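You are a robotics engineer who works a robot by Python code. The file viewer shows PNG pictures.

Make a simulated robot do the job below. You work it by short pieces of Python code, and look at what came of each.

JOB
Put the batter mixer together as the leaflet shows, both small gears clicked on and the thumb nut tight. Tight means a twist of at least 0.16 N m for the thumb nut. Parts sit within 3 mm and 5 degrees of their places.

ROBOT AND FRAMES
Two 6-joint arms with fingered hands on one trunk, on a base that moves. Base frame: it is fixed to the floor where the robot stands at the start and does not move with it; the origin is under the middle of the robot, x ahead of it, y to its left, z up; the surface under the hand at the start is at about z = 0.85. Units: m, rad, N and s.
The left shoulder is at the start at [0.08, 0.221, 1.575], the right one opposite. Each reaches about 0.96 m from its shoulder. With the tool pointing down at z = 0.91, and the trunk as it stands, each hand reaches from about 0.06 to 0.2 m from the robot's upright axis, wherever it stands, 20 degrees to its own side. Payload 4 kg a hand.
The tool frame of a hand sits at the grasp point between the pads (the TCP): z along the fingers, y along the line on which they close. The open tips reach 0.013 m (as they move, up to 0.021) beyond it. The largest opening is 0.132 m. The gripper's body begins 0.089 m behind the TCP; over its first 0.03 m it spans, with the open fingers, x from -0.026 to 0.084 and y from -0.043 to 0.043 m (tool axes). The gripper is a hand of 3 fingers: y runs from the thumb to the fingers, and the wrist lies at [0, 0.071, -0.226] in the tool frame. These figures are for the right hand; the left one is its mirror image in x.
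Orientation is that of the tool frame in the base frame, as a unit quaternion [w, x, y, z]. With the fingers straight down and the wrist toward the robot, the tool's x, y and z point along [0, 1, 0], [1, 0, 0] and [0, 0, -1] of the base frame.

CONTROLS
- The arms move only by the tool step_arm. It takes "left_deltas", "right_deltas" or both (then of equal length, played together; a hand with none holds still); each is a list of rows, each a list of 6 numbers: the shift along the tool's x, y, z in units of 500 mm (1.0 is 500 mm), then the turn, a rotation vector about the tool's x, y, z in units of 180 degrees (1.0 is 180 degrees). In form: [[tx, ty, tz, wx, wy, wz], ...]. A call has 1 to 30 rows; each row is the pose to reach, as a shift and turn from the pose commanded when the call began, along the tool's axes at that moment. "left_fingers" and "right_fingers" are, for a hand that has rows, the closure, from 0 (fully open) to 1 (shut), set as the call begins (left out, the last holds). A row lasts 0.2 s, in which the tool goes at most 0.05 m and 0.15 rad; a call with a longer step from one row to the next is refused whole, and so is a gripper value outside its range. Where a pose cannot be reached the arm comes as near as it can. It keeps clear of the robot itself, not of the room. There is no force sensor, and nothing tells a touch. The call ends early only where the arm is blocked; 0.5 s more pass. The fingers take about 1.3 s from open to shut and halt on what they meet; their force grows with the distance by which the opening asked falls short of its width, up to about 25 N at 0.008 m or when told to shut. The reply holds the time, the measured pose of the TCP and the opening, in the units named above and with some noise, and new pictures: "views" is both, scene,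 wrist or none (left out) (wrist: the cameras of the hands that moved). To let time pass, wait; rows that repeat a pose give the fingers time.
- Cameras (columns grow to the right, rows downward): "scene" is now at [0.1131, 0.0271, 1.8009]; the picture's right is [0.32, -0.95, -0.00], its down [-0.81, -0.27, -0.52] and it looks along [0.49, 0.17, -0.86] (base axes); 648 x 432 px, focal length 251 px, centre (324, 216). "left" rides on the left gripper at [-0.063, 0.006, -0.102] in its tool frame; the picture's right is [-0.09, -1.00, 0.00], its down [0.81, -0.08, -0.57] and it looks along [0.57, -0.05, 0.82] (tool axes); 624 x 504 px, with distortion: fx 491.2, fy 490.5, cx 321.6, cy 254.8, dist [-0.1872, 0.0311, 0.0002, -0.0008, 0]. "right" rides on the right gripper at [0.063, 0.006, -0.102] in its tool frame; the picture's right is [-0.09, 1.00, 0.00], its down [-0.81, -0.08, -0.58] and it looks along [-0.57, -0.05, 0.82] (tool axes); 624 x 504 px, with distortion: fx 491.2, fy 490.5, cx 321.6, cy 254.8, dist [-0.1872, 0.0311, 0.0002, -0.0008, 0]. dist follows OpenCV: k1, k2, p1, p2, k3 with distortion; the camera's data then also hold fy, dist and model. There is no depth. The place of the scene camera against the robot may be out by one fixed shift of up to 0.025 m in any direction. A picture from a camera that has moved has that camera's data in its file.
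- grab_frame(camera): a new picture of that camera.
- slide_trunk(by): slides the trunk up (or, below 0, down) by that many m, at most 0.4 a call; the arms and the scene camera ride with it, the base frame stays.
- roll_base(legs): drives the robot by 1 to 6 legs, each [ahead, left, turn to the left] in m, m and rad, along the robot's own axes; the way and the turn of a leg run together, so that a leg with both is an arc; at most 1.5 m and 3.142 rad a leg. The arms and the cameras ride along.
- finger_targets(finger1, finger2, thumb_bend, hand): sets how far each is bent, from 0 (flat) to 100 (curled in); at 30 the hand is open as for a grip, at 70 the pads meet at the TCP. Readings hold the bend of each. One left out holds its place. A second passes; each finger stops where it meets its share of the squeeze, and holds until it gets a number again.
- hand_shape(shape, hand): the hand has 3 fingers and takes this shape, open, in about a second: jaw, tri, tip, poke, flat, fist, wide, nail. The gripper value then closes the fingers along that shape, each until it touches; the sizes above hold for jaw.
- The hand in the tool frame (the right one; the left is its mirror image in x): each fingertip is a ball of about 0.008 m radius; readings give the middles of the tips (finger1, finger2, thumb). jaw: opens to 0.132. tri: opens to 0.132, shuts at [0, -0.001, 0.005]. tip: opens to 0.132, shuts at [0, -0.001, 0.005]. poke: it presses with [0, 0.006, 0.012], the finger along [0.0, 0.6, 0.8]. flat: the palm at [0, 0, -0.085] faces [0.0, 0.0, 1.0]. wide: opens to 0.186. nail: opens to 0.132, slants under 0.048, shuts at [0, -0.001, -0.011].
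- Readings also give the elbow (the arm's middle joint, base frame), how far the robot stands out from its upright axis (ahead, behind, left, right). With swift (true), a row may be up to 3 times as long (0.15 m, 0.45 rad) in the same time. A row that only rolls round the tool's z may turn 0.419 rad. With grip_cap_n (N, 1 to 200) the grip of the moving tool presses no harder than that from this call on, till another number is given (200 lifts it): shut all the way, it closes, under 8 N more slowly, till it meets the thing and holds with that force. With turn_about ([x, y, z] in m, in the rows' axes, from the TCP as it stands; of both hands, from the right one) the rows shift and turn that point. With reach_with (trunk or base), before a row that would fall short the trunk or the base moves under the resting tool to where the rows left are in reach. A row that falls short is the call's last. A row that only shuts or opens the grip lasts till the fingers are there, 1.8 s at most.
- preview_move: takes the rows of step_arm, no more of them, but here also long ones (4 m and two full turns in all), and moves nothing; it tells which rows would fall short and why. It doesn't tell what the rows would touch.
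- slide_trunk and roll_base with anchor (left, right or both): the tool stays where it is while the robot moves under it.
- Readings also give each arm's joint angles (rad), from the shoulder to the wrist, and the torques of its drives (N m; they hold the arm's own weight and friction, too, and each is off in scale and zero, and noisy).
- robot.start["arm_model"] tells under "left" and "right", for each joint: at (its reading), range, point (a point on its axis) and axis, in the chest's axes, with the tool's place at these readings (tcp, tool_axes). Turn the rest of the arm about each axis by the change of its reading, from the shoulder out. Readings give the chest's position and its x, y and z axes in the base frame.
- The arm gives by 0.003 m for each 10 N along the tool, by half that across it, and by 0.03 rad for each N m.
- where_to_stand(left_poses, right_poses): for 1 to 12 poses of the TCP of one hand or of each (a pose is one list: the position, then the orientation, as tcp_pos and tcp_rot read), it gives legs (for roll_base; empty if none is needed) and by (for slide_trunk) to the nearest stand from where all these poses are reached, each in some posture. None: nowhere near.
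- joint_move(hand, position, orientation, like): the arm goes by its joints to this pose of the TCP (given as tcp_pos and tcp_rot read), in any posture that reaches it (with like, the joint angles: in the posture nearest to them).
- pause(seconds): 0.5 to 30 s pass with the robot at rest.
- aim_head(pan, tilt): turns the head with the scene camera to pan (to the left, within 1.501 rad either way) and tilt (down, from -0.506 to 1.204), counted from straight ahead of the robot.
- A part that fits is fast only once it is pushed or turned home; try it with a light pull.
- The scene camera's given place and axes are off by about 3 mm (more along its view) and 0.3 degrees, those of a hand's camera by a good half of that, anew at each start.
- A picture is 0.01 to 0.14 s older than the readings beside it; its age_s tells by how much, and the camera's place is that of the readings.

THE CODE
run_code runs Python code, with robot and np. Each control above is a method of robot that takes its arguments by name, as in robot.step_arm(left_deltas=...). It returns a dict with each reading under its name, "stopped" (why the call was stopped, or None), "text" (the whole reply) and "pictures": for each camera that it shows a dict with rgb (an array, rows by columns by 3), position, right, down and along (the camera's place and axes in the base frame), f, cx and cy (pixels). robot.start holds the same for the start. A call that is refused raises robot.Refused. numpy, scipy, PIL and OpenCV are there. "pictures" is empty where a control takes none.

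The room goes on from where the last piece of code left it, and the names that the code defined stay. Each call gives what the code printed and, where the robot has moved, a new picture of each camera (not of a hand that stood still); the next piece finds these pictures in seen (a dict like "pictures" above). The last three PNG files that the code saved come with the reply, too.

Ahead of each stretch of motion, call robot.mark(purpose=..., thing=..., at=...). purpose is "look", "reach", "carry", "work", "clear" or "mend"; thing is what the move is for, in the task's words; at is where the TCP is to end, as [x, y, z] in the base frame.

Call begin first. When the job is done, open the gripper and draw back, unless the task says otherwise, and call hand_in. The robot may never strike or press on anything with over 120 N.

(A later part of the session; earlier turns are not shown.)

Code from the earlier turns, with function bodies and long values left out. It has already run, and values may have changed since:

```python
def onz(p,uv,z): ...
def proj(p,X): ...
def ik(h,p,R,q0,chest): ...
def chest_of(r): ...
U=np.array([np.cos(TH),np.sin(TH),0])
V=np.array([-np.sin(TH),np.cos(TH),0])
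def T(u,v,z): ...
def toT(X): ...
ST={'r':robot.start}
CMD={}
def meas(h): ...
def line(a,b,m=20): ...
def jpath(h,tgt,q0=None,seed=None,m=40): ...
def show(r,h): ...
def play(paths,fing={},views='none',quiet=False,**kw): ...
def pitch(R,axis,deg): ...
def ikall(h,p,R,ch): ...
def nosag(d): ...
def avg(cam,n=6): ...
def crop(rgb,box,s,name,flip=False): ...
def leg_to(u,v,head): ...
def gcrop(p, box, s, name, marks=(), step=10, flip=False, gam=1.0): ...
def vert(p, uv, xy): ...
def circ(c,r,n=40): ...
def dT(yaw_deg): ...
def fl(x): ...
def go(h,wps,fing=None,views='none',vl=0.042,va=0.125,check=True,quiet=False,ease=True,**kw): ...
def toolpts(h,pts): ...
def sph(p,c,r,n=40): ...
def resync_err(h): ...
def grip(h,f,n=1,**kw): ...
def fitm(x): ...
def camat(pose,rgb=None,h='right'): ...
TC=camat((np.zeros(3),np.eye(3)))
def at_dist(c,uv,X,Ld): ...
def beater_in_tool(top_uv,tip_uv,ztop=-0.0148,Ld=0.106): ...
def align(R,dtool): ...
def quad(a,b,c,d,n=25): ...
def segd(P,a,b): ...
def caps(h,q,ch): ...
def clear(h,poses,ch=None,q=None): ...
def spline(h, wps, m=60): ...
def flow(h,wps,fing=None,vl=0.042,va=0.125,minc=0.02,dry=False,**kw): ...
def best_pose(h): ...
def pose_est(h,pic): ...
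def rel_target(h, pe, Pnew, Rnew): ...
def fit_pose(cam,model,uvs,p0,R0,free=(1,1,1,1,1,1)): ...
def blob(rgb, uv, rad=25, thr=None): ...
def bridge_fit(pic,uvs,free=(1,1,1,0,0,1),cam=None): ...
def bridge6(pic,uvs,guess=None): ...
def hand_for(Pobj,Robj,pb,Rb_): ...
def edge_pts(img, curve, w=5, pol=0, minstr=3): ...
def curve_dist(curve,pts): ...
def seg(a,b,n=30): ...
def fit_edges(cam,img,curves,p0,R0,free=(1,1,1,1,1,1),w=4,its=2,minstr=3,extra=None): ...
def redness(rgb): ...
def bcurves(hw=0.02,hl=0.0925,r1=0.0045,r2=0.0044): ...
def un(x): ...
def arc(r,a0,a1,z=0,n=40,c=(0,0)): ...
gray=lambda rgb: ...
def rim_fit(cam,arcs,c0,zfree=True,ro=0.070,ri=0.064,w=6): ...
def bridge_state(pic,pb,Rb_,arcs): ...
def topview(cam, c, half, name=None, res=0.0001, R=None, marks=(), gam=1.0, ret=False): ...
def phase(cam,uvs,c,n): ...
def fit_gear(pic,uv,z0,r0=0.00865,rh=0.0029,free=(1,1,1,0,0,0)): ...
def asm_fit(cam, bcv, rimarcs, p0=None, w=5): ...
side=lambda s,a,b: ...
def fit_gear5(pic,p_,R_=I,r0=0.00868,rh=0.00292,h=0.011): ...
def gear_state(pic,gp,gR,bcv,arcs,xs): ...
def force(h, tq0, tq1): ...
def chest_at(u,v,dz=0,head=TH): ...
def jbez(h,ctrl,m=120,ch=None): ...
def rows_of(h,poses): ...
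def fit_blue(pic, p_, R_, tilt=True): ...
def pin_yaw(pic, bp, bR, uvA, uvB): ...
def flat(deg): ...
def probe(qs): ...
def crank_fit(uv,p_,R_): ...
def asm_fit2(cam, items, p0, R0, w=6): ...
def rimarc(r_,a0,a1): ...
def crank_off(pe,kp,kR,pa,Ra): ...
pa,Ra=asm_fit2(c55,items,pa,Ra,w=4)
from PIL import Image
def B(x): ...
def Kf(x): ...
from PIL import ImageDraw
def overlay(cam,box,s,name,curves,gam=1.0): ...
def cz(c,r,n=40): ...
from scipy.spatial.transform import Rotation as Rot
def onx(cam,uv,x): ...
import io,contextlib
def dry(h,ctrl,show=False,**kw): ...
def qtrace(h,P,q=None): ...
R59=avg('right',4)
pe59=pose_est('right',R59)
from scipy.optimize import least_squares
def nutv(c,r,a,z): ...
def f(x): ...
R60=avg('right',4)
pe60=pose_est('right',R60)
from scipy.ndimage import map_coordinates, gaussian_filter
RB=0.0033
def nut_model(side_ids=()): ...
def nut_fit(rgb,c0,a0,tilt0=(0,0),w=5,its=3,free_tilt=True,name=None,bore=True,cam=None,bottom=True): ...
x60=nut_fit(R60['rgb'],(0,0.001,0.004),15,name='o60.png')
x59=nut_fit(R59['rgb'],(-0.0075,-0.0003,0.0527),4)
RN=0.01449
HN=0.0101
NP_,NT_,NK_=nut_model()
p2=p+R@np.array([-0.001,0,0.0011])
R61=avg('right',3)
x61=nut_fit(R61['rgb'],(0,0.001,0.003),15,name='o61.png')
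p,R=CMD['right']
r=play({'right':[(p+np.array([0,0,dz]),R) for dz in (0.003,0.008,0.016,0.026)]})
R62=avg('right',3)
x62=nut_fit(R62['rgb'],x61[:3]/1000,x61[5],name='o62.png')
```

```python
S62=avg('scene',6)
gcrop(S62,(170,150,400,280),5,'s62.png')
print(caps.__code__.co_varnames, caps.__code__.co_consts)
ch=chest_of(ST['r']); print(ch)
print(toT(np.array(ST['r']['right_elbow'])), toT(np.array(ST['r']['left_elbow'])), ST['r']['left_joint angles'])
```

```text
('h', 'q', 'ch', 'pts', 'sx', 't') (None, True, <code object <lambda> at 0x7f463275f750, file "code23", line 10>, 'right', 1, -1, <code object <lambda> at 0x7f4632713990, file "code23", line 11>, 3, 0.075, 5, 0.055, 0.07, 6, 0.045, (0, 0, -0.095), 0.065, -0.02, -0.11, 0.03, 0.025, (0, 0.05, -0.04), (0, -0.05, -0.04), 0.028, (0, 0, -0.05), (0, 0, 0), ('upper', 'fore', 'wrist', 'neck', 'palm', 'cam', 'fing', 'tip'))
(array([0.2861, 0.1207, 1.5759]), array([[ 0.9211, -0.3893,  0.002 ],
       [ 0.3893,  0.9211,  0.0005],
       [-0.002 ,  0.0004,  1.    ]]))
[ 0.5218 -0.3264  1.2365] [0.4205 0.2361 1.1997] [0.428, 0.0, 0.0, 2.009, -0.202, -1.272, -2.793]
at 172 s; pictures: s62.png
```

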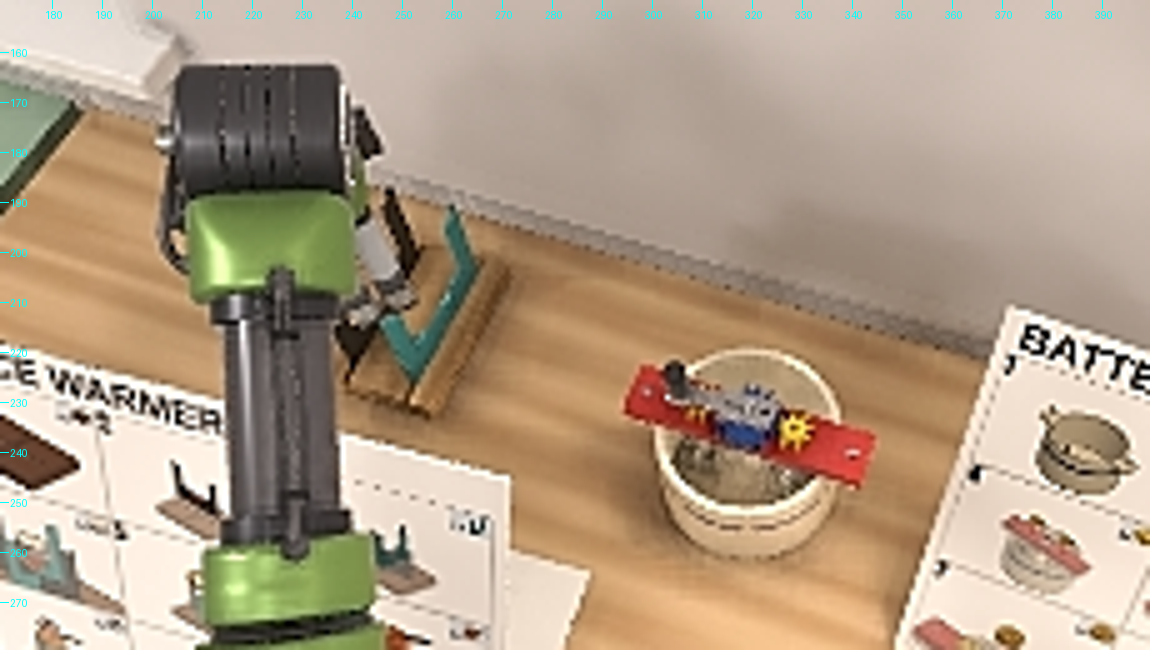

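```python
for uv in [(270,195.5),(320,208.5),(360,219)]: print(toT(onz(S62,uv,0.8505)))
POST=T(0.8206,0.1617,0.0)
def pose_at(yaw,ztop,off=(0,0.002,0.0038)):
    R=dT(yaw); P=POST.copy(); P[2]=ztop
    return P-R@np.array(off),R
def scan(dv,dz,du=0):
    c=(ch[0]+dv*V+du*U+np.array([0,0,dz]),ch[1])
    q=np.array([-0.7,0.5,0,1.0,0.2,-0.95,2.7]); out=[]
    for yaw in range(240,440,15):
        p,R=pose_at(yaw,0.985); q,e=ik('right',p,R,q,c)
        b=io.StringIO()
        with contextlib.redirect_stdout(b): cl=clear('right',[(p,R)],ch=c,q=q)
        C=caps('right',q,c)
        umax=max(max(toT(a)[0],toT(b_)[0])+r_ for a,b_,r_ in C.values())
        out.append((yaw,round(e*1000,1),round(q[3],2),round(q[6],2),cl,round(umax,3)))
    print(dv,dz,du); print(out)
np.set_printoptions(legacy='1.25')
scan(0,0); scan(0,-0.08); scan(0.15,0)
```

```text
[0.9871 0.4807 0.8505]
[0.9928 0.2368 0.8505]
[0.9966 0.0525 0.8505]
0 0 0
[(240, 0.0, 1.22, 2.69, 0.075, 0.913), (255, 0.0, 1.18, 2.36, 0.073, 0.914), (270, 0.0, 1.11, 2.07, 0.065, 0.911), (285, 0.0, 1.03, 1.82, 0.062, 0.916), (300, 0.0, 0.92, 1.58, 0.064, 0.925), (315, 0.0, 0.78, 1.34, 0.072, 0.939), (330, 0.0, 0.61, 1.1, 0.084, 0.95), (345, 0.0, 0.32, 0.82, 0.099, 0.957), (360, 6.4, 0.21, 0.59, 0.109, 0.952), (375, 11.6, 0.21, 0.38, 0.096, 0.944), (390, 14.6, 0.21, 0.17, 0.088, 0.934), (405, 15.2, 0.21, -0.05, 0.087, 0.923), (420, 13.4, 0.21, -0.27, 0.077, 0.911), (435, 9.4, 0.21, -0.49, 0.071, 0.899)]
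0 -0.08 0
[(240, 0.0, 1.44, 2.76, 0.075, 0.913), (255, 0.0, 1.4, 2.47, 0.073, 0.914), (270, 0.0, 1.35, 2.21, 0.065, 0.911), (285, 0.0, 1.27, 1.97, 0.062, 0.916), (300, 0.0, 1.18, 1.74, 0.064, 0.925), (315, 0.0, 1.08, 1.51, 0.07, 0.939), (330, 0.0, 0.97, 1.28, 0.076, 0.95), (345, 0.2, 0.86, 1.03, 0.085, 0.957), (360, 12.1, 0.53, 0.73, 0.104, 0.971), (375, 11.0, 0.32, 0.45, 0.11, 0.969), (390, 8.6, 0.24, 0.19, 0.099, 0.959), (405, 6.1, 0.03, -0.05, 0.094, 0.946), (420, 8.0, 0.03, -0.28, 0.085, 0.933), (435, 12.2, 0.03, -0.5, 0.082, 0.921)]
0.15 0 0
[(240, 0.0, 1.54, 2.43, 0.075, 0.913), (255, 0.0, 1.49, 2.16, 0.073, 0.914), (270, 0.0, 1.43, 1.91, 0.065, 0.911), (285, 0.0, 1.37, 1.69, 0.062, 0.916), (300, 0.0, 1.29, 1.48, 0.064, 0.925), (315, 0.0, 1.21, 1.26, 0.072, 0.939), (330, 0.0, 1.14, 1.03, 0.084, 0.95), (345, 16.5, 1.04, 0.8, 0.096, 0.955), (360, 31.3, 0.68, 0.5, 0.114, 0.984), (375, 32.4, 0.42, 0.22, 0.123, 0.994), (390, 32.0, 0.38, -0.03, 0.111, 0.987), (405, 32.5, 0.45, -0.27, 0.1, 0.975), (420, 29.4, 0.83, -0.58, 0.085, 0.94), (435, 11.7, 1.06, -0.85, 0.075, 0.909)]
at 172 s; pictures: none, as the robot has not moved
```

```python
def scan2(dv,dz,du=0):
    c=(ch[0]+dv*V+du*U+np.array([0,0,dz]),ch[1])
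    q=np.array([-0.7,0.5,0,1.0,0.2,-0.95,2.7]); last=None; q6=[];q4=[]
    for yaw in range(240,480,5):
        p,R=pose_at(yaw,0.985); q,e=ik('right',p,R,q,c)
        if e>0.0005: break
        last=yaw; q6.append(q[5]); q4.append(q[3])
    return last, round(min(q6),2), round(min(q4),2)
for dz in (0.012,0,-0.02,-0.04):
    print(dz,[(dv,scan2(dv,dz)) for dv in (0,0.02,0.04,0.07)])
```

```text
0.012 [(0, (335, -1.62, 0.41)), (0.02, (350, -1.73, 0.33)), (0.04, (370, -1.83, 0.21)), (0.07, (475, -1.99, 0.52))]
0 [(0, (345, -1.7, 0.32)), (0.02, (360, -1.81, 0.3)), (0.04, (390, -1.91, 0.21)), (0.07, (360, -2.0, 0.74))]
-0.02 [(0, (360, -1.82, 0.22)), (0.02, (385, -1.93, 0.21)), (0.04, (365, -2.01, 0.65)), (0.07, (345, -2.0, 0.92))]
-0.04 [(0, (375, -1.94, 0.32)), (0.02, (355, -1.99, 0.72)), (0.04, (345, -1.99, 0.89)), (0.07, (335, -1.98, 1.05))]
at 172 s; pictures: none, as the robot has not moved
```

```python
ph,Rh=pose_at(335,1.008)
ctrl=[(T(0.832,-0.485,0.94),dT(218)),(T(0.83,-0.57,0.98),dT(210)),(T(0.66,-0.66,1.01),dT(205)),(T(0.63,-0.50,1.03),dT(208)),(T(0.66,-0.20,1.04),dT(225)),(T(0.68,0.05,1.05),dT(250)),(T(0.72,0.16,1.05),dT(275)),(T(0.80,0.16,1.05),dT(315)),(ph,Rh)]
P=dry('right',ctrl,vl=0.038); Q=qtrace('right',P)
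for (p,R),q in zip(P,Q): print(toT(p).round(3),q.round(2))
```

```text
clearance {'sauce': (0.088, 'fing', 25), 'mixer': (0.029, 'fing', 6)} ik err 0.0 q end [-0.62  0.73  0.    0.7   0.61 -1.78  1.08] 31
[ 0.832 -0.481  0.907] [ 0.65  0.36  0.    1.    0.71 -1.27  1.6 ]
[ 0.821 -0.504  0.933] [ 0.7   0.35  0.    1.1   0.7  -1.34  1.66]
[ 0.801 -0.526  0.954] [ 0.76  0.32  0.    1.2   0.69 -1.41  1.7 ]
[ 0.771 -0.537  0.974] [ 0.82  0.27  0.    1.33  0.69 -1.48  1.73]
[ 0.741 -0.527  0.99 ] [ 0.85  0.19  0.    1.49  0.69 -1.56  1.76]
[ 0.718 -0.5    1.001] [ 0.85  0.1   0.    1.64  0.69 -1.61  1.78]
[ 0.703 -0.467  1.009] [ 0.83  0.01  0.    1.76  0.69 -1.64  1.81]
[ 0.693 -0.432  1.015] [ 0.78 -0.06  0.    1.87  0.69 -1.66  1.83]
[ 0.686 -0.396  1.02 ] [ 0.72 -0.13  0.    1.95  0.69 -1.66  1.85]
[ 0.682 -0.36   1.024] [ 0.64 -0.19  0.    2.02  0.68 -1.64  1.88]
[ 0.679 -0.323  1.028] [ 0.55 -0.25  0.    2.07  0.67 -1.62  1.92]
[ 0.678 -0.286  1.03 ] [ 0.44 -0.29  0.    2.11  0.66 -1.58  1.96]
[ 0.678 -0.249  1.033] [ 0.31 -0.31  0.    2.14  0.64 -1.54  2.02]
[ 0.679 -0.212  1.035] [ 0.18 -0.32  0.    2.16  0.62 -1.51  2.08]
[ 0.682 -0.175  1.037] [ 0.04 -0.31  0.    2.16  0.6  -1.48  2.13]
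[ 0.685 -0.139  1.039] [-0.08 -0.29  0.    2.14  0.58 -1.45  2.19]
[ 0.689 -0.102  1.041] [-0.2  -0.25  0.    2.11  0.56 -1.44  2.23]
[ 0.695 -0.065  1.042] [-0.31 -0.2   0.    2.07  0.55 -1.44  2.25]
[ 0.702 -0.029  1.043] [-0.4  -0.13  0.    2.01  0.55 -1.45  2.25]
[0.71  0.007 1.044] [-0.47 -0.05  0.    1.94  0.57 -1.47  2.22]
[0.72  0.042 1.045] [-0.53  0.03  0.    1.85  0.59 -1.49  2.17]
[0.73  0.072 1.045] [-0.57  0.11  0.    1.75  0.62 -1.53  2.1 ]
[0.741 0.096 1.044] [-0.59  0.19  0.    1.64  0.65 -1.56  2.01]
[0.752 0.116 1.043] [-0.61  0.27  0.    1.54  0.67 -1.6   1.91]
[0.764 0.132 1.041] [-0.62  0.34  0.    1.43  0.69 -1.64  1.8 ]
[0.775 0.144 1.039] [-0.63  0.41  0.    1.31  0.7  -1.68  1.68]
[0.786 0.152 1.035] [-0.63  0.48  0.    1.19  0.7  -1.72  1.56]
[0.797 0.158 1.031] [-0.63  0.55  0.    1.07  0.69 -1.75  1.43]
[0.807 0.161 1.025] [-0.62  0.62  0.    0.93  0.67 -1.78  1.29]
[0.816 0.162 1.016] [-0.62  0.7   0.    0.77  0.63 -1.78  1.13]
[0.819 0.163 1.012] [-0.62  0.73  0.    0.7   0.61 -1.78  1.08]
at 172 s; pictures: none, as the robot has not moved
```

```python
ph,Rh=pose_at(332,1.035)
ctrl=[(T(0.832,-0.485,0.94),dT(218)),(T(0.83,-0.57,0.98),dT(210)),(T(0.66,-0.66,1.01),dT(205)),(T(0.63,-0.50,1.03),dT(208)),(T(0.66,-0.20,1.04),dT(225)),(T(0.68,0.05,1.05),dT(250)),(T(0.72,0.16,1.06),dT(275)),(T(0.80,0.16,1.06),dT(315)),(ph,Rh)]
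P=dry('right',ctrl,vl=0.040); Q=qtrace('right',P); print(Q.min(0).round(2),len(P))
if len(P)<=30:
    r=flow('right',ctrl,vl=0.040)
    R63=avg('right',4)
    x63=nut_fit(R63['rgb'],x62[:3]/1000,x62[5],name='o63.png')
```

```text
clearance {'sauce': (0.085, 'fing', 23), 'mixer': (0.03, 'fing', 6)} ik err 0.0 q end [-0.62  0.69  0.    0.85  0.64 -1.84  1.19] 29
[-0.63 -0.32  0.    0.85  0.55 -1.84  1.19] 29
clearance {'sauce': (0.085, 'fing', 23), 'mixer': (0.03, 'fing', 6)} ik err 0.0 q end [-0.62  0.69  0.    0.85  0.64 -1.84  1.19]
right T [0.8169 0.1617 1.0392] err mm [-1.9792 -0.9389  0.4   ] rot err [0.   0.   0.13] gap 0.0184 q [-0.621, 0.665, 0.0, 0.909, 0.644, -1.864, 1.206] stopped None
nut top in tool mm [-0.4   1.9   5.29] tilt [ 1.44 -0.39] turn 18.3 res 0.27 103
at 179 s; pictures: scene, right, o63.png
```

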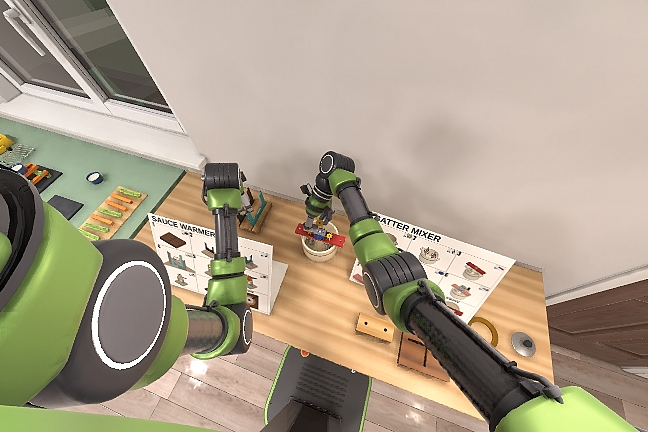

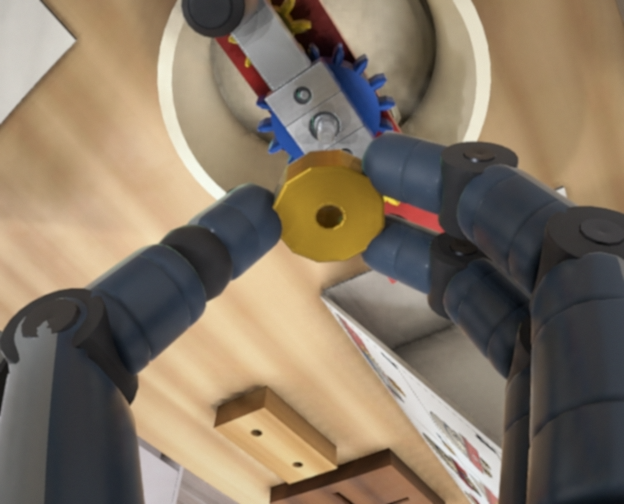

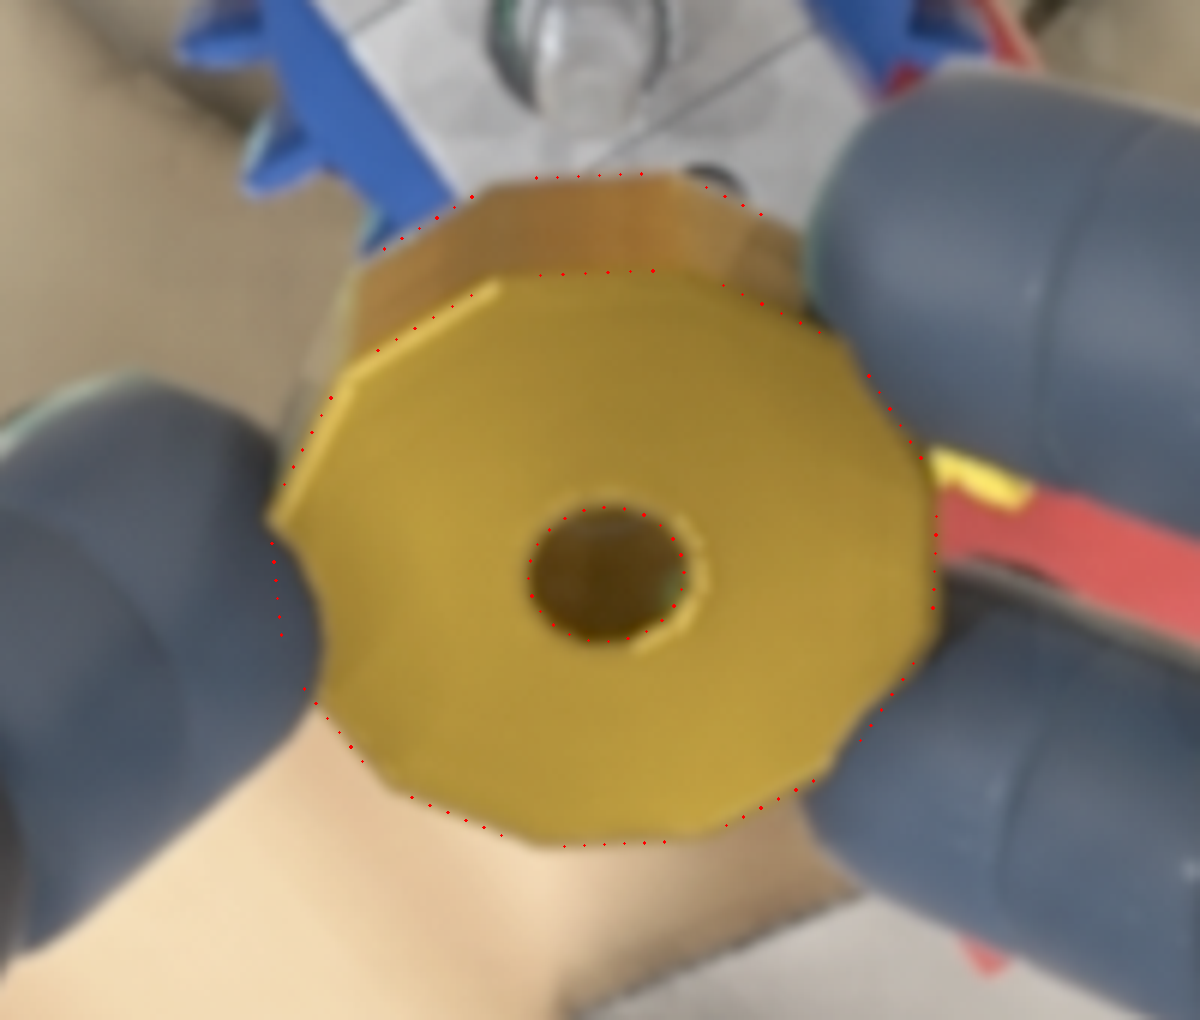

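```python
pe63=pose_est('right',R63); c63=camat(pe63,R63['rgb'],'right')
gcrop(R63,(240,40,400,170),8,'r63.png')
gcrop(R63,(140,0,510,220),3,'r63b.png',step=20)
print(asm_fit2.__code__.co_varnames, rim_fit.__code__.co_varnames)
```

```text
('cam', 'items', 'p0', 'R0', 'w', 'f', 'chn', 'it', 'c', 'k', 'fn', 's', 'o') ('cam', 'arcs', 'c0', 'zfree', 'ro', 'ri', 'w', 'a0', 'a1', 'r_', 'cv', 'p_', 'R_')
at 179 s; pictures: r63.png, r63b.png
```

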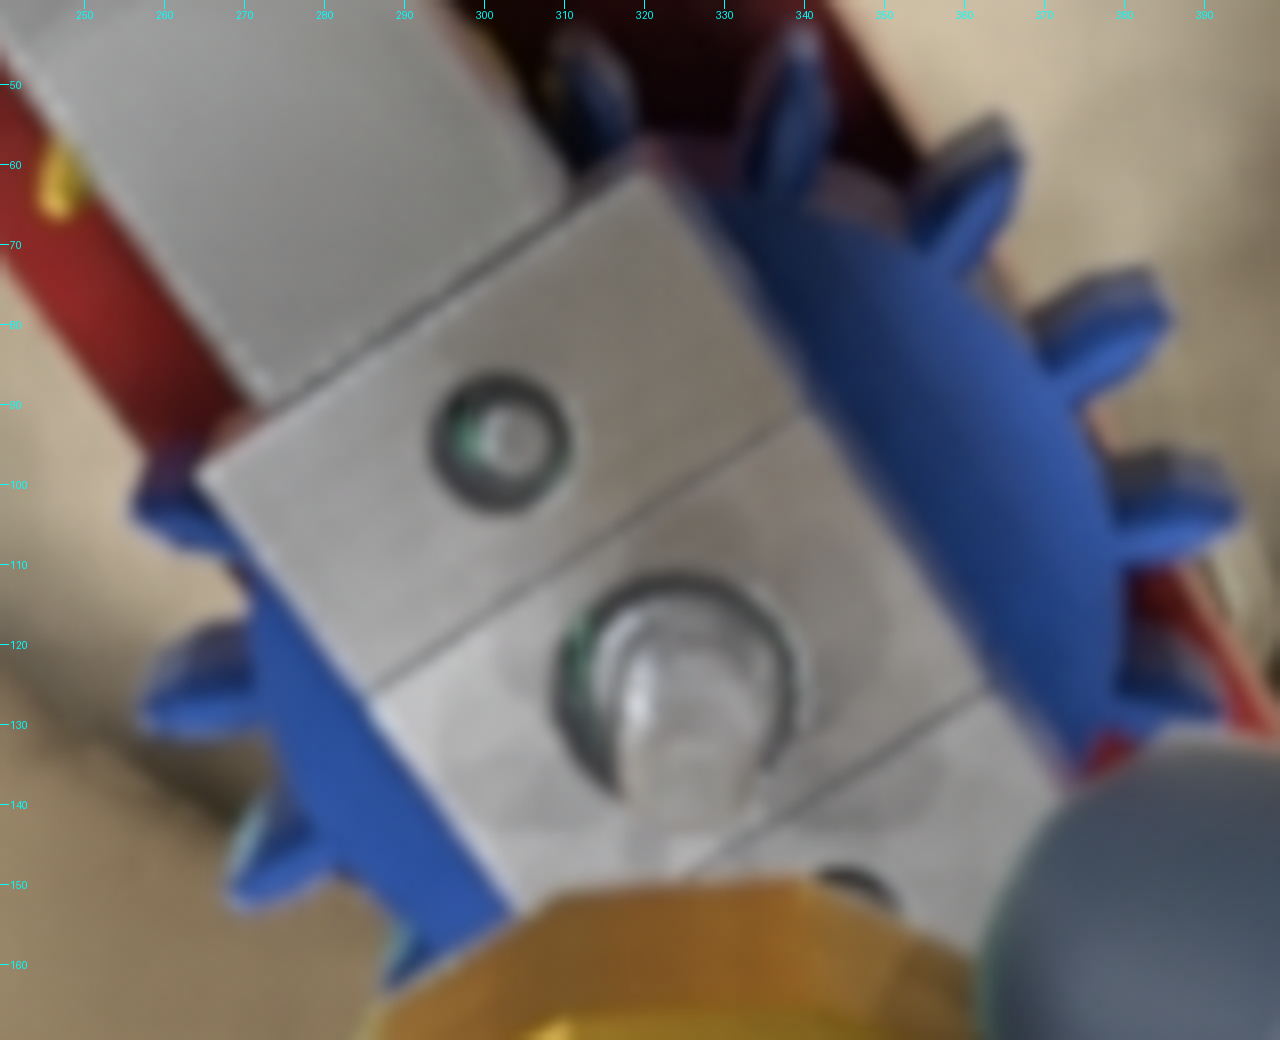

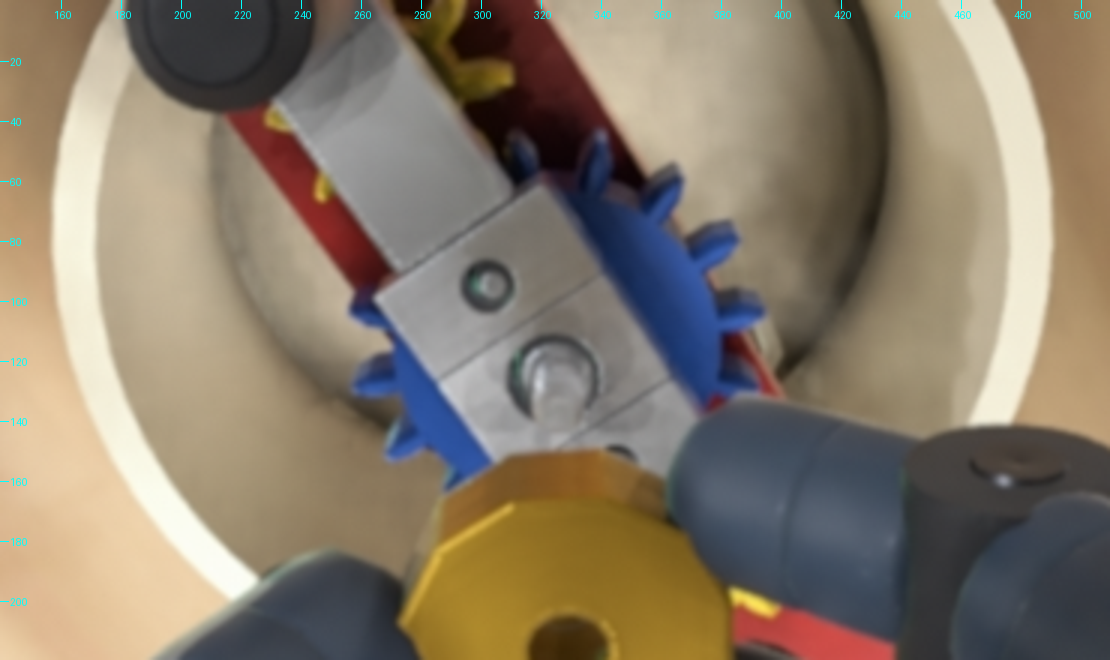

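```python
def edge_fit(cam,rgb,P,Tn,p0,R0,free=(1,1,1,0,0,1),w=5,its=3,gmin=5,sel=None):
    img=[gaussian_filter(rgb[...,i].astype(float),0.7) for i in range(3)]
    free=np.array(free,bool); x=np.zeros(6)
    def pose(x): return p0+x[:3]/1000, Rot.from_rotvec(np.radians(x[3:])).as_matrix()@R0
    H,W=rgb.shape[:2]
    for it in range(its):
        c,R=pose(x); X=c+P@R.T
        uv=proj(cam,X); t=proj(cam,X+1e-4*Tn@R.T)-uv; t/=np.linalg.norm(t,axis=1)[:,None]; n=np.c_[-t[:,1],t[:,0]]
        ww=w if it==0 else min(w,2.5)
        s=np.arange(-ww,ww+0.01,0.125); pts=uv[:,None]+s[None,:,None]*n[:,None]
        g=sum(np.gradient(map_coordinates(im,[pts[...,1],pts[...,0]],order=3,mode='nearest'),axis=1)**2 for im in img)**0.5*8
        k=g.argmax(1); ok=(k>0)&(k<len(s)-1)&(g.max(1)>gmin)&(uv[:,0]>3)&(uv[:,0]<W-4)&(uv[:,1]>3)&(uv[:,1]<H-4)
        if sel is not None: ok&=sel(X,uv)
        tg=uv+s[k][:,None]*n
        def f(y):
            xx=x.copy(); xx[free]=y; c,R=pose(xx)
            return np.sum((proj(cam,c+P[ok]@R.T)-tg[ok])*n[ok],1)
        sol=least_squares(f,x[free],loss='cauchy',f_scale=0.4); x[free]=sol.x
    c,R=pose(x)
    return c,R,np.median(np.abs(sol.fun)),ok
def circT(c,r,n):
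    a=np.linspace(0,2*np.pi,n,endpoint=False)
    return np.array(c)+r*np.c_[np.cos(a),np.sin(a),0*a], np.c_[-np.sin(a),np.cos(a),0*a]
def segT(a,b,n):
    a=np.array(a,float);b=np.array(b,float);t=np.linspace(0.1,0.9,n)[:,None]
    return a*(1-t)+b*t, np.tile((b-a)/np.linalg.norm(b-a),(n,1))
def cat(L): return np.vstack([l[0] for l in L]),np.vstack([l[1] for l in L])
RIM=cat([circT((0,0,0.012),0.070,120),circT((0,0,0.012),0.064,120)])
def rimsel(rgb,cam,c,R):
    def s(X,uv):
        Y=X-c; Y=Y@R; rr=np.linalg.norm(Y[:,:2],axis=1); Y[:,:2]*=(0.067/rr)[:,None]
        u=proj(cam,c+Y@R.T); b=map_coordinates(rgb.min(2).astype(float),[u[:,1],u[:,0]],order=1,mode='constant')
        return (b>150)&(np.abs(Y[:,1])>0.028)
    return s
def bowl_fit(cam,rgb,c,R,w=5,name=None):
    for k in range(2):
        c,R,res,ok=edge_fit(cam,rgb,*RIM,c,R,free=(1,1,1,0,0,0),w=w if k==0 else 2.5,sel=rimsel(rgb,cam,c,R))
    print('bowl',toT(c).round(4),'res',round(res,2),ok.sum())
    return c,ok
cb,ok=bowl_fit(c63,R63['rgb'],pa,Ra)
zt=-0.0213
uvh=np.array([(324,126),(302,95),(320,60.7),(263.7,99)])
for z in (cb[2]+0.0208,cb[2]+0.0213,cb[2]+0.0218):
    print([np.round(Ra.T@(onz(c63,u,z)-cb)*1000,2) for u in uvh])
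print('post top',np.round(Ra.T@(onz(c63,(325.6,137),cb[2]+0.032)-cb)*1000,2))
overlay(c63,(140,0,510,220),3,'o63b.png',[(cb+RIM[0][ok]@Ra.T,'red'),(cb+cz([0,0,-0.032],0.002)@Ra.T,'lime'),(cb+cz([0,0,-0.0215],0.005)@Ra.T,'lime')])
print('post top in tool',pe63[1].T@(cb+np.array([0,0,0.032])-pe63[0])*1000, toT(pe63[0]))
```

```text
bowl [0.8193 0.1631 0.9519] res 0.13 87
[array([  0.7 ,   0.56, -20.8 ]), array([-13.09,   0.86, -20.8 ]), array([-19.83, -10.89, -20.8 ]), array([-19.21,  12.89, -20.8 ])]
[array([  0.55,   0.46, -21.3 ]), array([-13.21,   0.76, -21.3 ]), array([-19.92, -10.96, -21.3 ]), array([-19.31,  12.76, -21.3 ])]
[array([  0.39,   0.36, -21.8 ]), array([-13.33,   0.66, -21.8 ]), array([-20.02, -11.02, -21.8 ]), array([-19.4 ,  12.62, -21.8 ])]
post top [  0.81   0.04 -32.  ]
post top in tool [ 2.1605  1.3098 55.2293] [0.8171 0.1618 1.0392]
at 179 s; pictures: o63b.png
```

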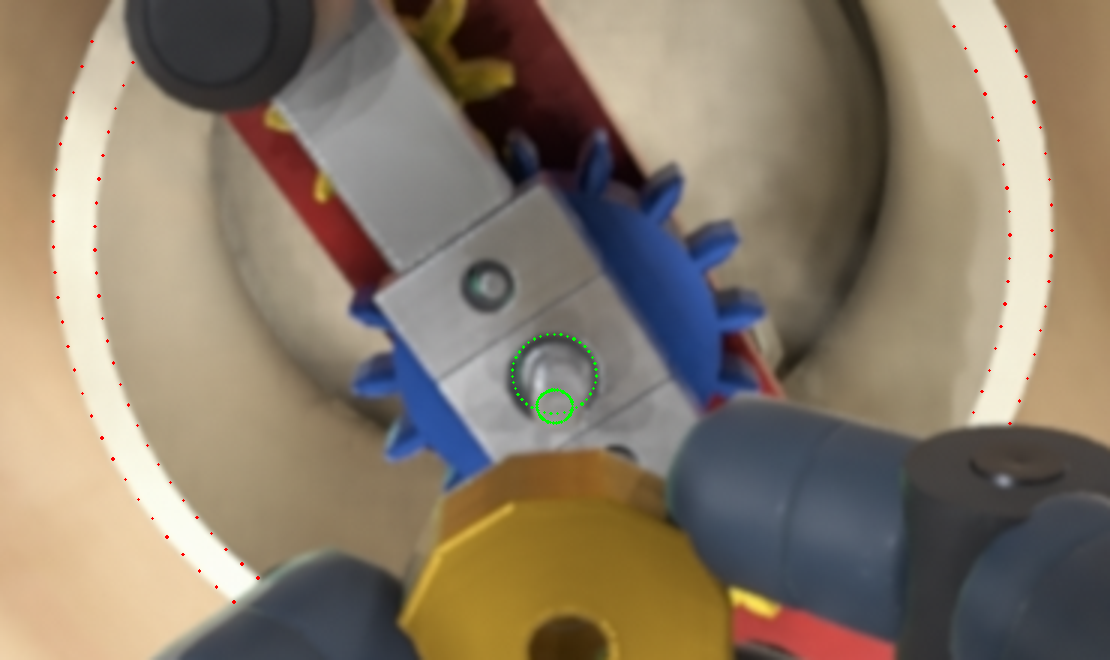

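```python
def nut_pose(x,bias=(-0.2,0.5)):
    Rt=Rot.from_rotvec(np.radians([x[3]-bias[0],x[4]-bias[1],0])).as_matrix()
    return x[:3]/1000+Rt@np.array([0,0,HN]),Rt   # bottom centre, tilt
nb,nR=nut_pose(x63)
PT=cb+np.array([0,0,0.032])+Ra@np.array([0.0005,0.0002,0])
Rn=dT(333)@nR.T
Pn=PT+np.array([0,0,0.004])-Rn@nb
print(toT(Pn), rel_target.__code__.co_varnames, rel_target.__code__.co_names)
tg=rel_target('right',pe63,Pn,Rn); print(toT(tg[0]))
r=go('right',[(tg[0]+np.array([0,0,0.012]),tg[1]),tg],vl=0.015)
R64=avg('right',4); pe64=pose_est('right',R64); c64=camat(pe64,R64['rgb'],'right')
x64=nut_fit(R64['rgb'],x63[:3]/1000,x63[5],name='o64.png')
cb64,ok=bowl_fit(c64,R64['rgb'],cb,Ra)
nb,nR=nut_pose(x64); NB=pe64[0]+pe64[1]@nb
print('nut bottom - post top',toT(NB)-toT(cb64+np.array([0,0,0.032])+Ra@np.array([0.0005,0.0002,0])), 'axis',toT(pe64[1]@nR[:,2]))
```

```text
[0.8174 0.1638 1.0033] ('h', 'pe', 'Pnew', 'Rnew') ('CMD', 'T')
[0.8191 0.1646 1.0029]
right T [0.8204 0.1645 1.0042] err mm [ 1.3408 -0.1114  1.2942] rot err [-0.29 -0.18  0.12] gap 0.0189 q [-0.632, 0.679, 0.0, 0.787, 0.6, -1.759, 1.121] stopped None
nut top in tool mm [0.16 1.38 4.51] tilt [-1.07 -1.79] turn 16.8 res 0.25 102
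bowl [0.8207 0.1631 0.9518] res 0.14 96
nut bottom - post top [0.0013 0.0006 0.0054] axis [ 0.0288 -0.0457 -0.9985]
at 181 s; pictures: scene, right, o64.png
```

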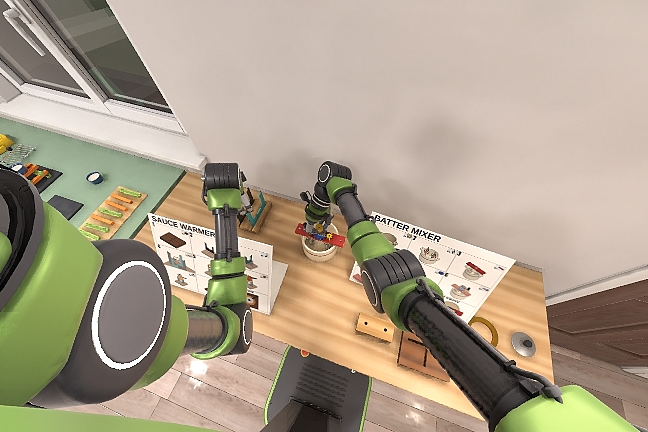

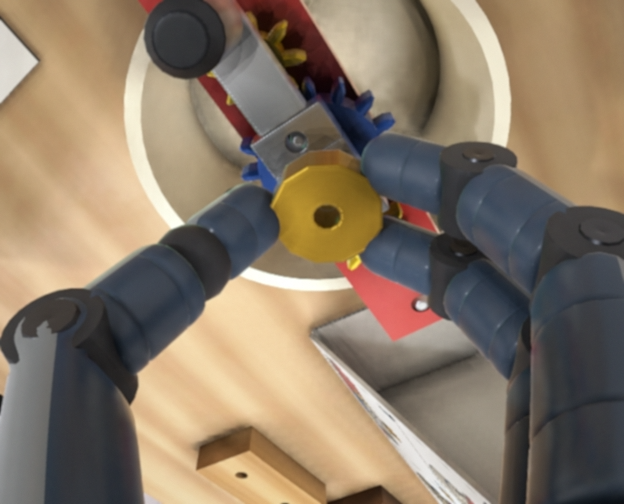

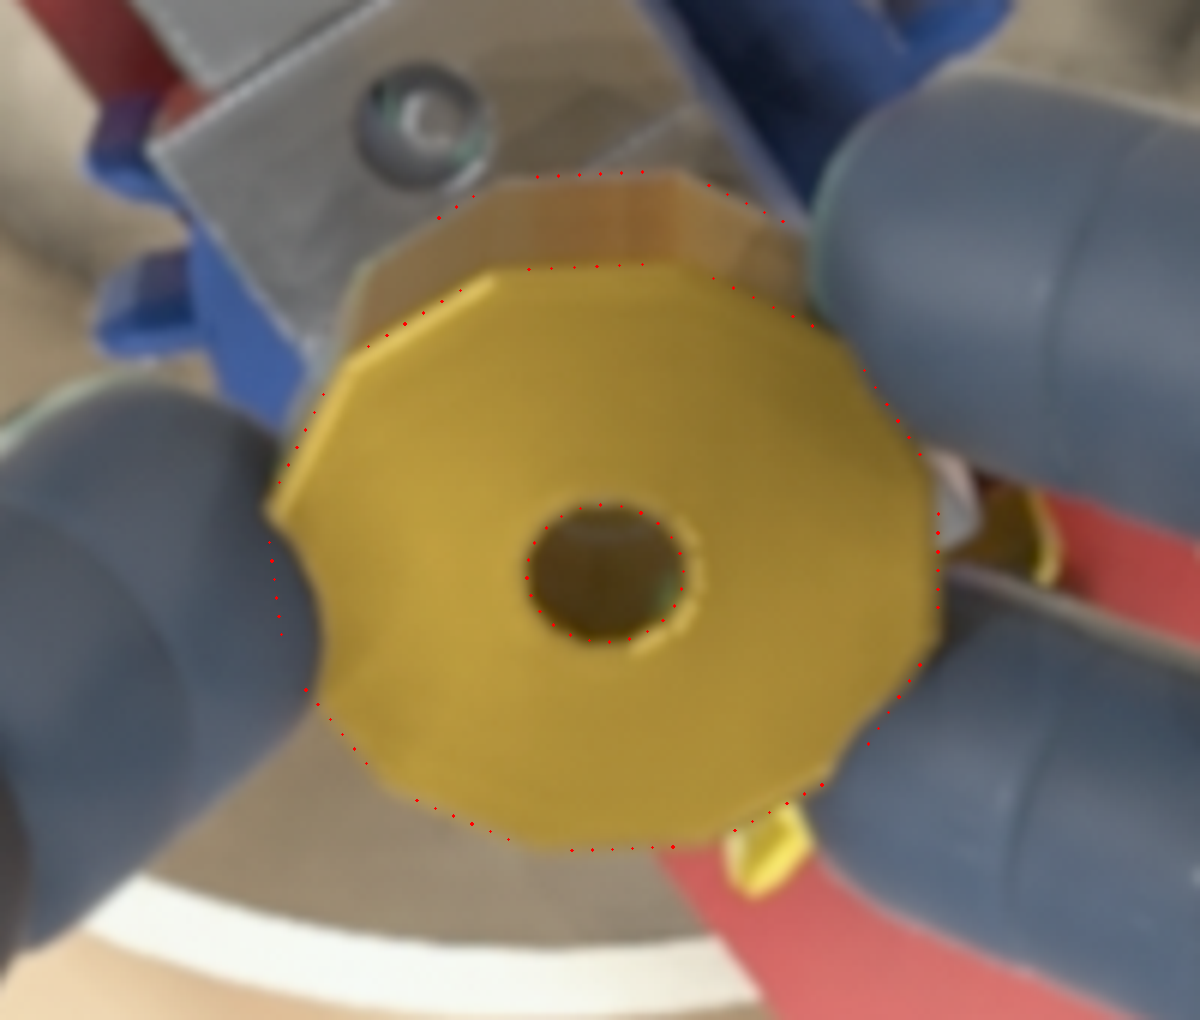

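```python
tiles=[]
for Rr in (R61,R62,R63,R64):
    im=(255*(np.clip(Rr['rgb'],0,255)/255)**0.8).astype(np.uint8)
    t=Image.fromarray(im).crop((262,140,392,205)).resize((130*6,65*6),Image.BICUBIC)
    d=ImageDraw.Draw(t)
    for u in range(270,392,10):
        for v in range(150,205,10):
            x=(u+.5-262)*6;y=(v+.5-140)*6; d.ellipse([x-1,y-1,x+1,y+1],fill='cyan')
    tiles.append(np.array(t))
Image.fromarray(np.vstack([np.hstack(tiles[:2]),np.hstack(tiles[2:])])).save('cmp.png')
print(ST['r']['right_fingertips'])
```

```text
[[0.0124, 0.0187, 0.0054], [-0.0112, 0.0161, 0.0057], [0.0005, -0.018, 0.0042]]
at 181 s; pictures: cmp.png
```

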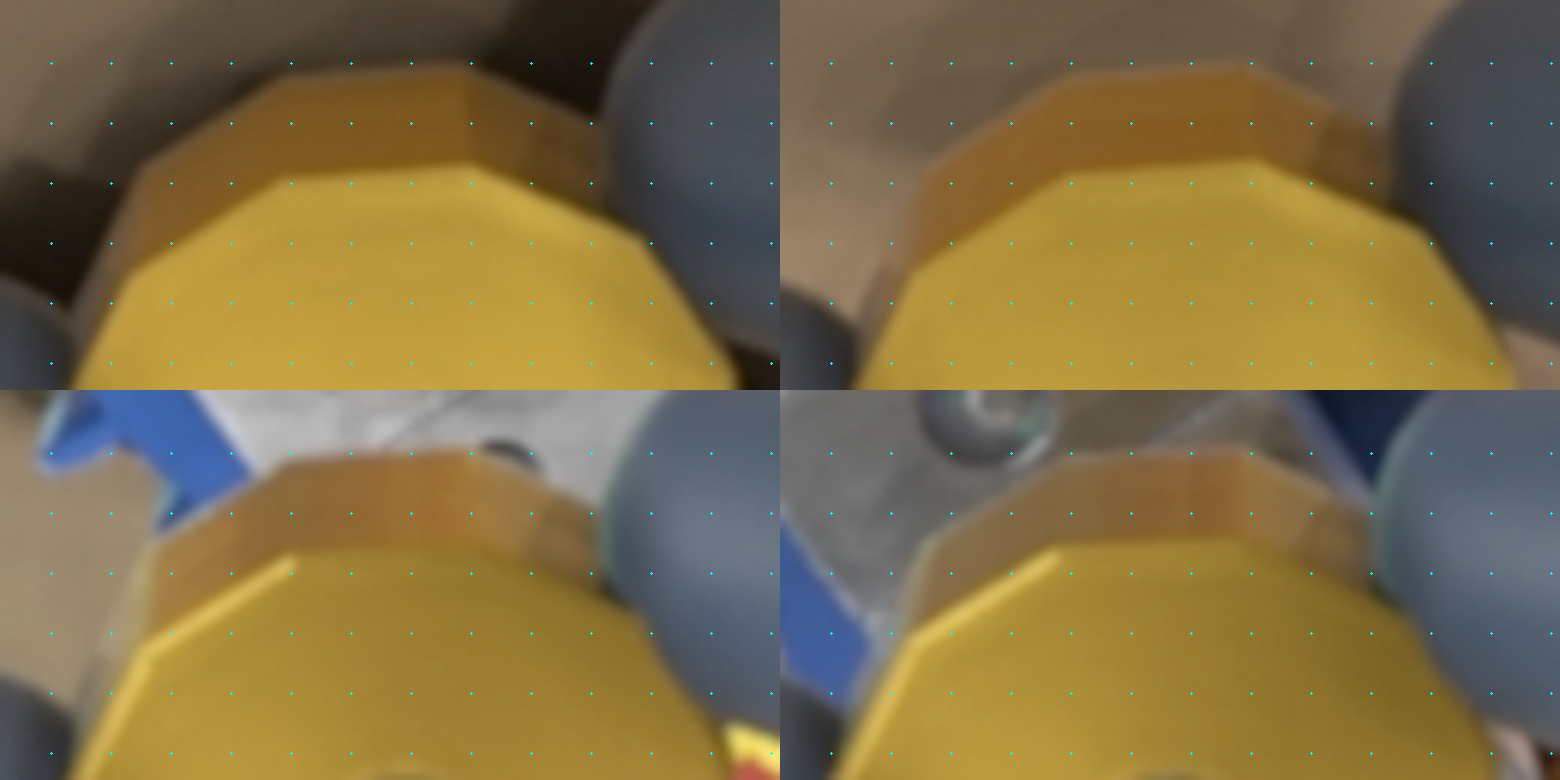

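```python
nb,nR=nut_pose(x64,bias=(-0.2,0.2))
PT=cb64+np.array([0,0,0.032])+Ra@np.array([0.0005,0.0002,0])
Rn=dT(334)@nR.T
Pn=PT+np.array([0,0,0.0015])-Rn@nb
tg=rel_target('right',pe64,Pn,Rn); print(toT(tg[0]),toT(CMD['right'][0]))
r=play({'right':[tg]*2})
def look(n,xprev,cbprev,name=None):
    Rr=avg('right',n); pe=pose_est('right',Rr); c=camat(pe,Rr['rgb'],'right')
    x=nut_fit(Rr['rgb'],xprev[:3]/1000,xprev[5],name=name)
    cb_,ok=bowl_fit(c,Rr['rgb'],cbprev,Ra)
    nb,nR=nut_pose(x,bias=(-0.2,0.2)); NB=pe[0]+pe[1]@nb
    print('nut bottom - post top mm',(1000*(toT(NB)-toT(cb_+np.array([0,0,0.032])+Ra@np.array([0.0005,0.0002,0])))).round(2), 'axis deg',np.degrees(toT(pe[1]@nR[:,2])[:2]).round(1))
    return Rr,pe,c,x,cb_
R65,pe65,c65,x65,cb65=look(4,x64,cb64,'o65.png')
```

```text
[0.8182 0.1634 0.999 ] [0.8191 0.1646 1.0029]
right T [0.8192 0.1634 1.001 ] err mm [0.9924 0.0547 1.9534] rot err [ 0.2  -0.32  0.06] gap 0.0189 q [-0.613, 0.675, 0.0, 0.775, 0.639, -1.765, 1.073] stopped None
nut top in tool mm [0.24 1.34 4.41] tilt [-0.56 -1.16] turn 16.5 res 0.2 103
bowl [0.8204 0.1636 0.9516] res 0.13 94
nut bottom - post top mm [-0.57 -0.14  2.06] axis deg [0.2 1.1]
at 181 s; pictures: scene, right, o65.png
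```

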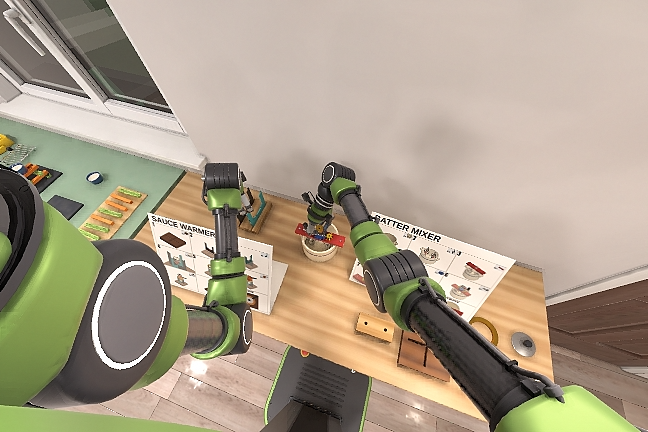

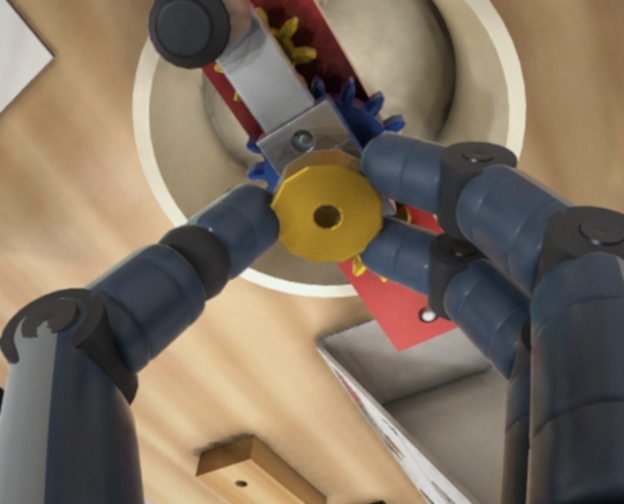

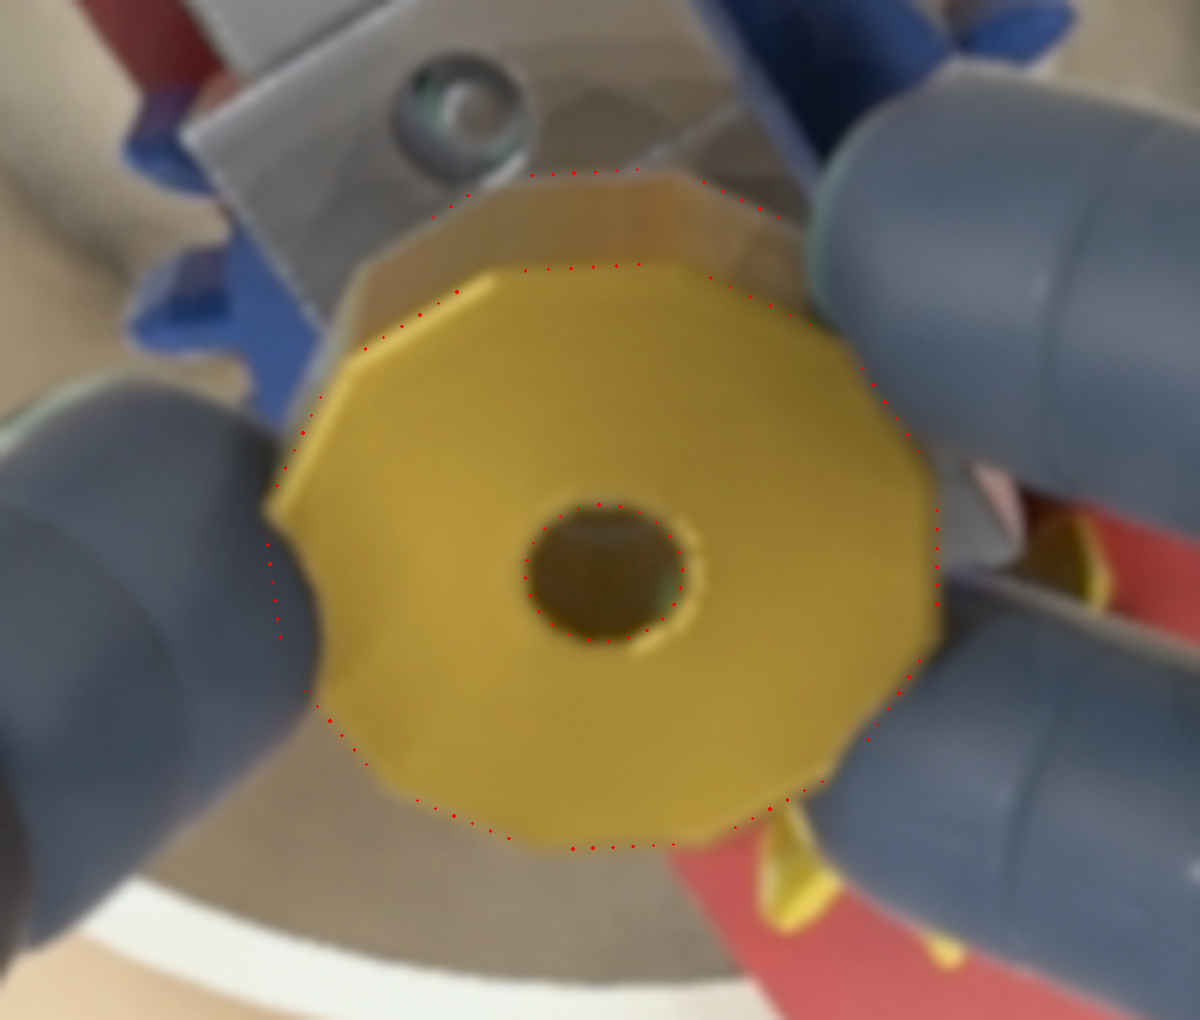

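```python
p,R=CMD['right']
tq0=np.array(ST['r']['right_joint torques'])
r=play({'right':[(p+0.0004*U+np.array([0,0,-dz]),R) for dz in (0.002,0.004,0.0055)]})
print(r['right_fingertips'], tq0, r['right_joint torques'])
R66,pe66,c66,x66,cb66=look(4,x65,cb65,'o66.png')
```

```text
right T [0.819  0.1633 0.995 ] err mm [ 0.3299 -0.0508  1.4534] rot err [ 0.2  -0.32  0.06] gap 0.0191 q [-0.611, 0.689, 0.0, 0.731, 0.635, -1.744, 1.052] stopped None
[[0.0116, 0.0182, 0.0052], [-0.0122, 0.0164, 0.0044], [0.0005, -0.018, 0.0042]] [-0.53 20.17 -1.68  7.07  0.57 -0.25 -0.2 ] [-0.31, 19.97, -1.9, 7.76, 0.35, 0.2, -0.32]
nut top in tool mm [0.15 1.49 3.99] tilt [ 0.39 -1.52] turn 16.7 res 0.24 103
bowl [0.82   0.1635 0.9526] res 0.13 94
nut bottom - post top mm [ 0.53 -0.57 -3.79] axis deg [-0.9  1.2]
at 183 s; pictures: scene, right, o66.png
```

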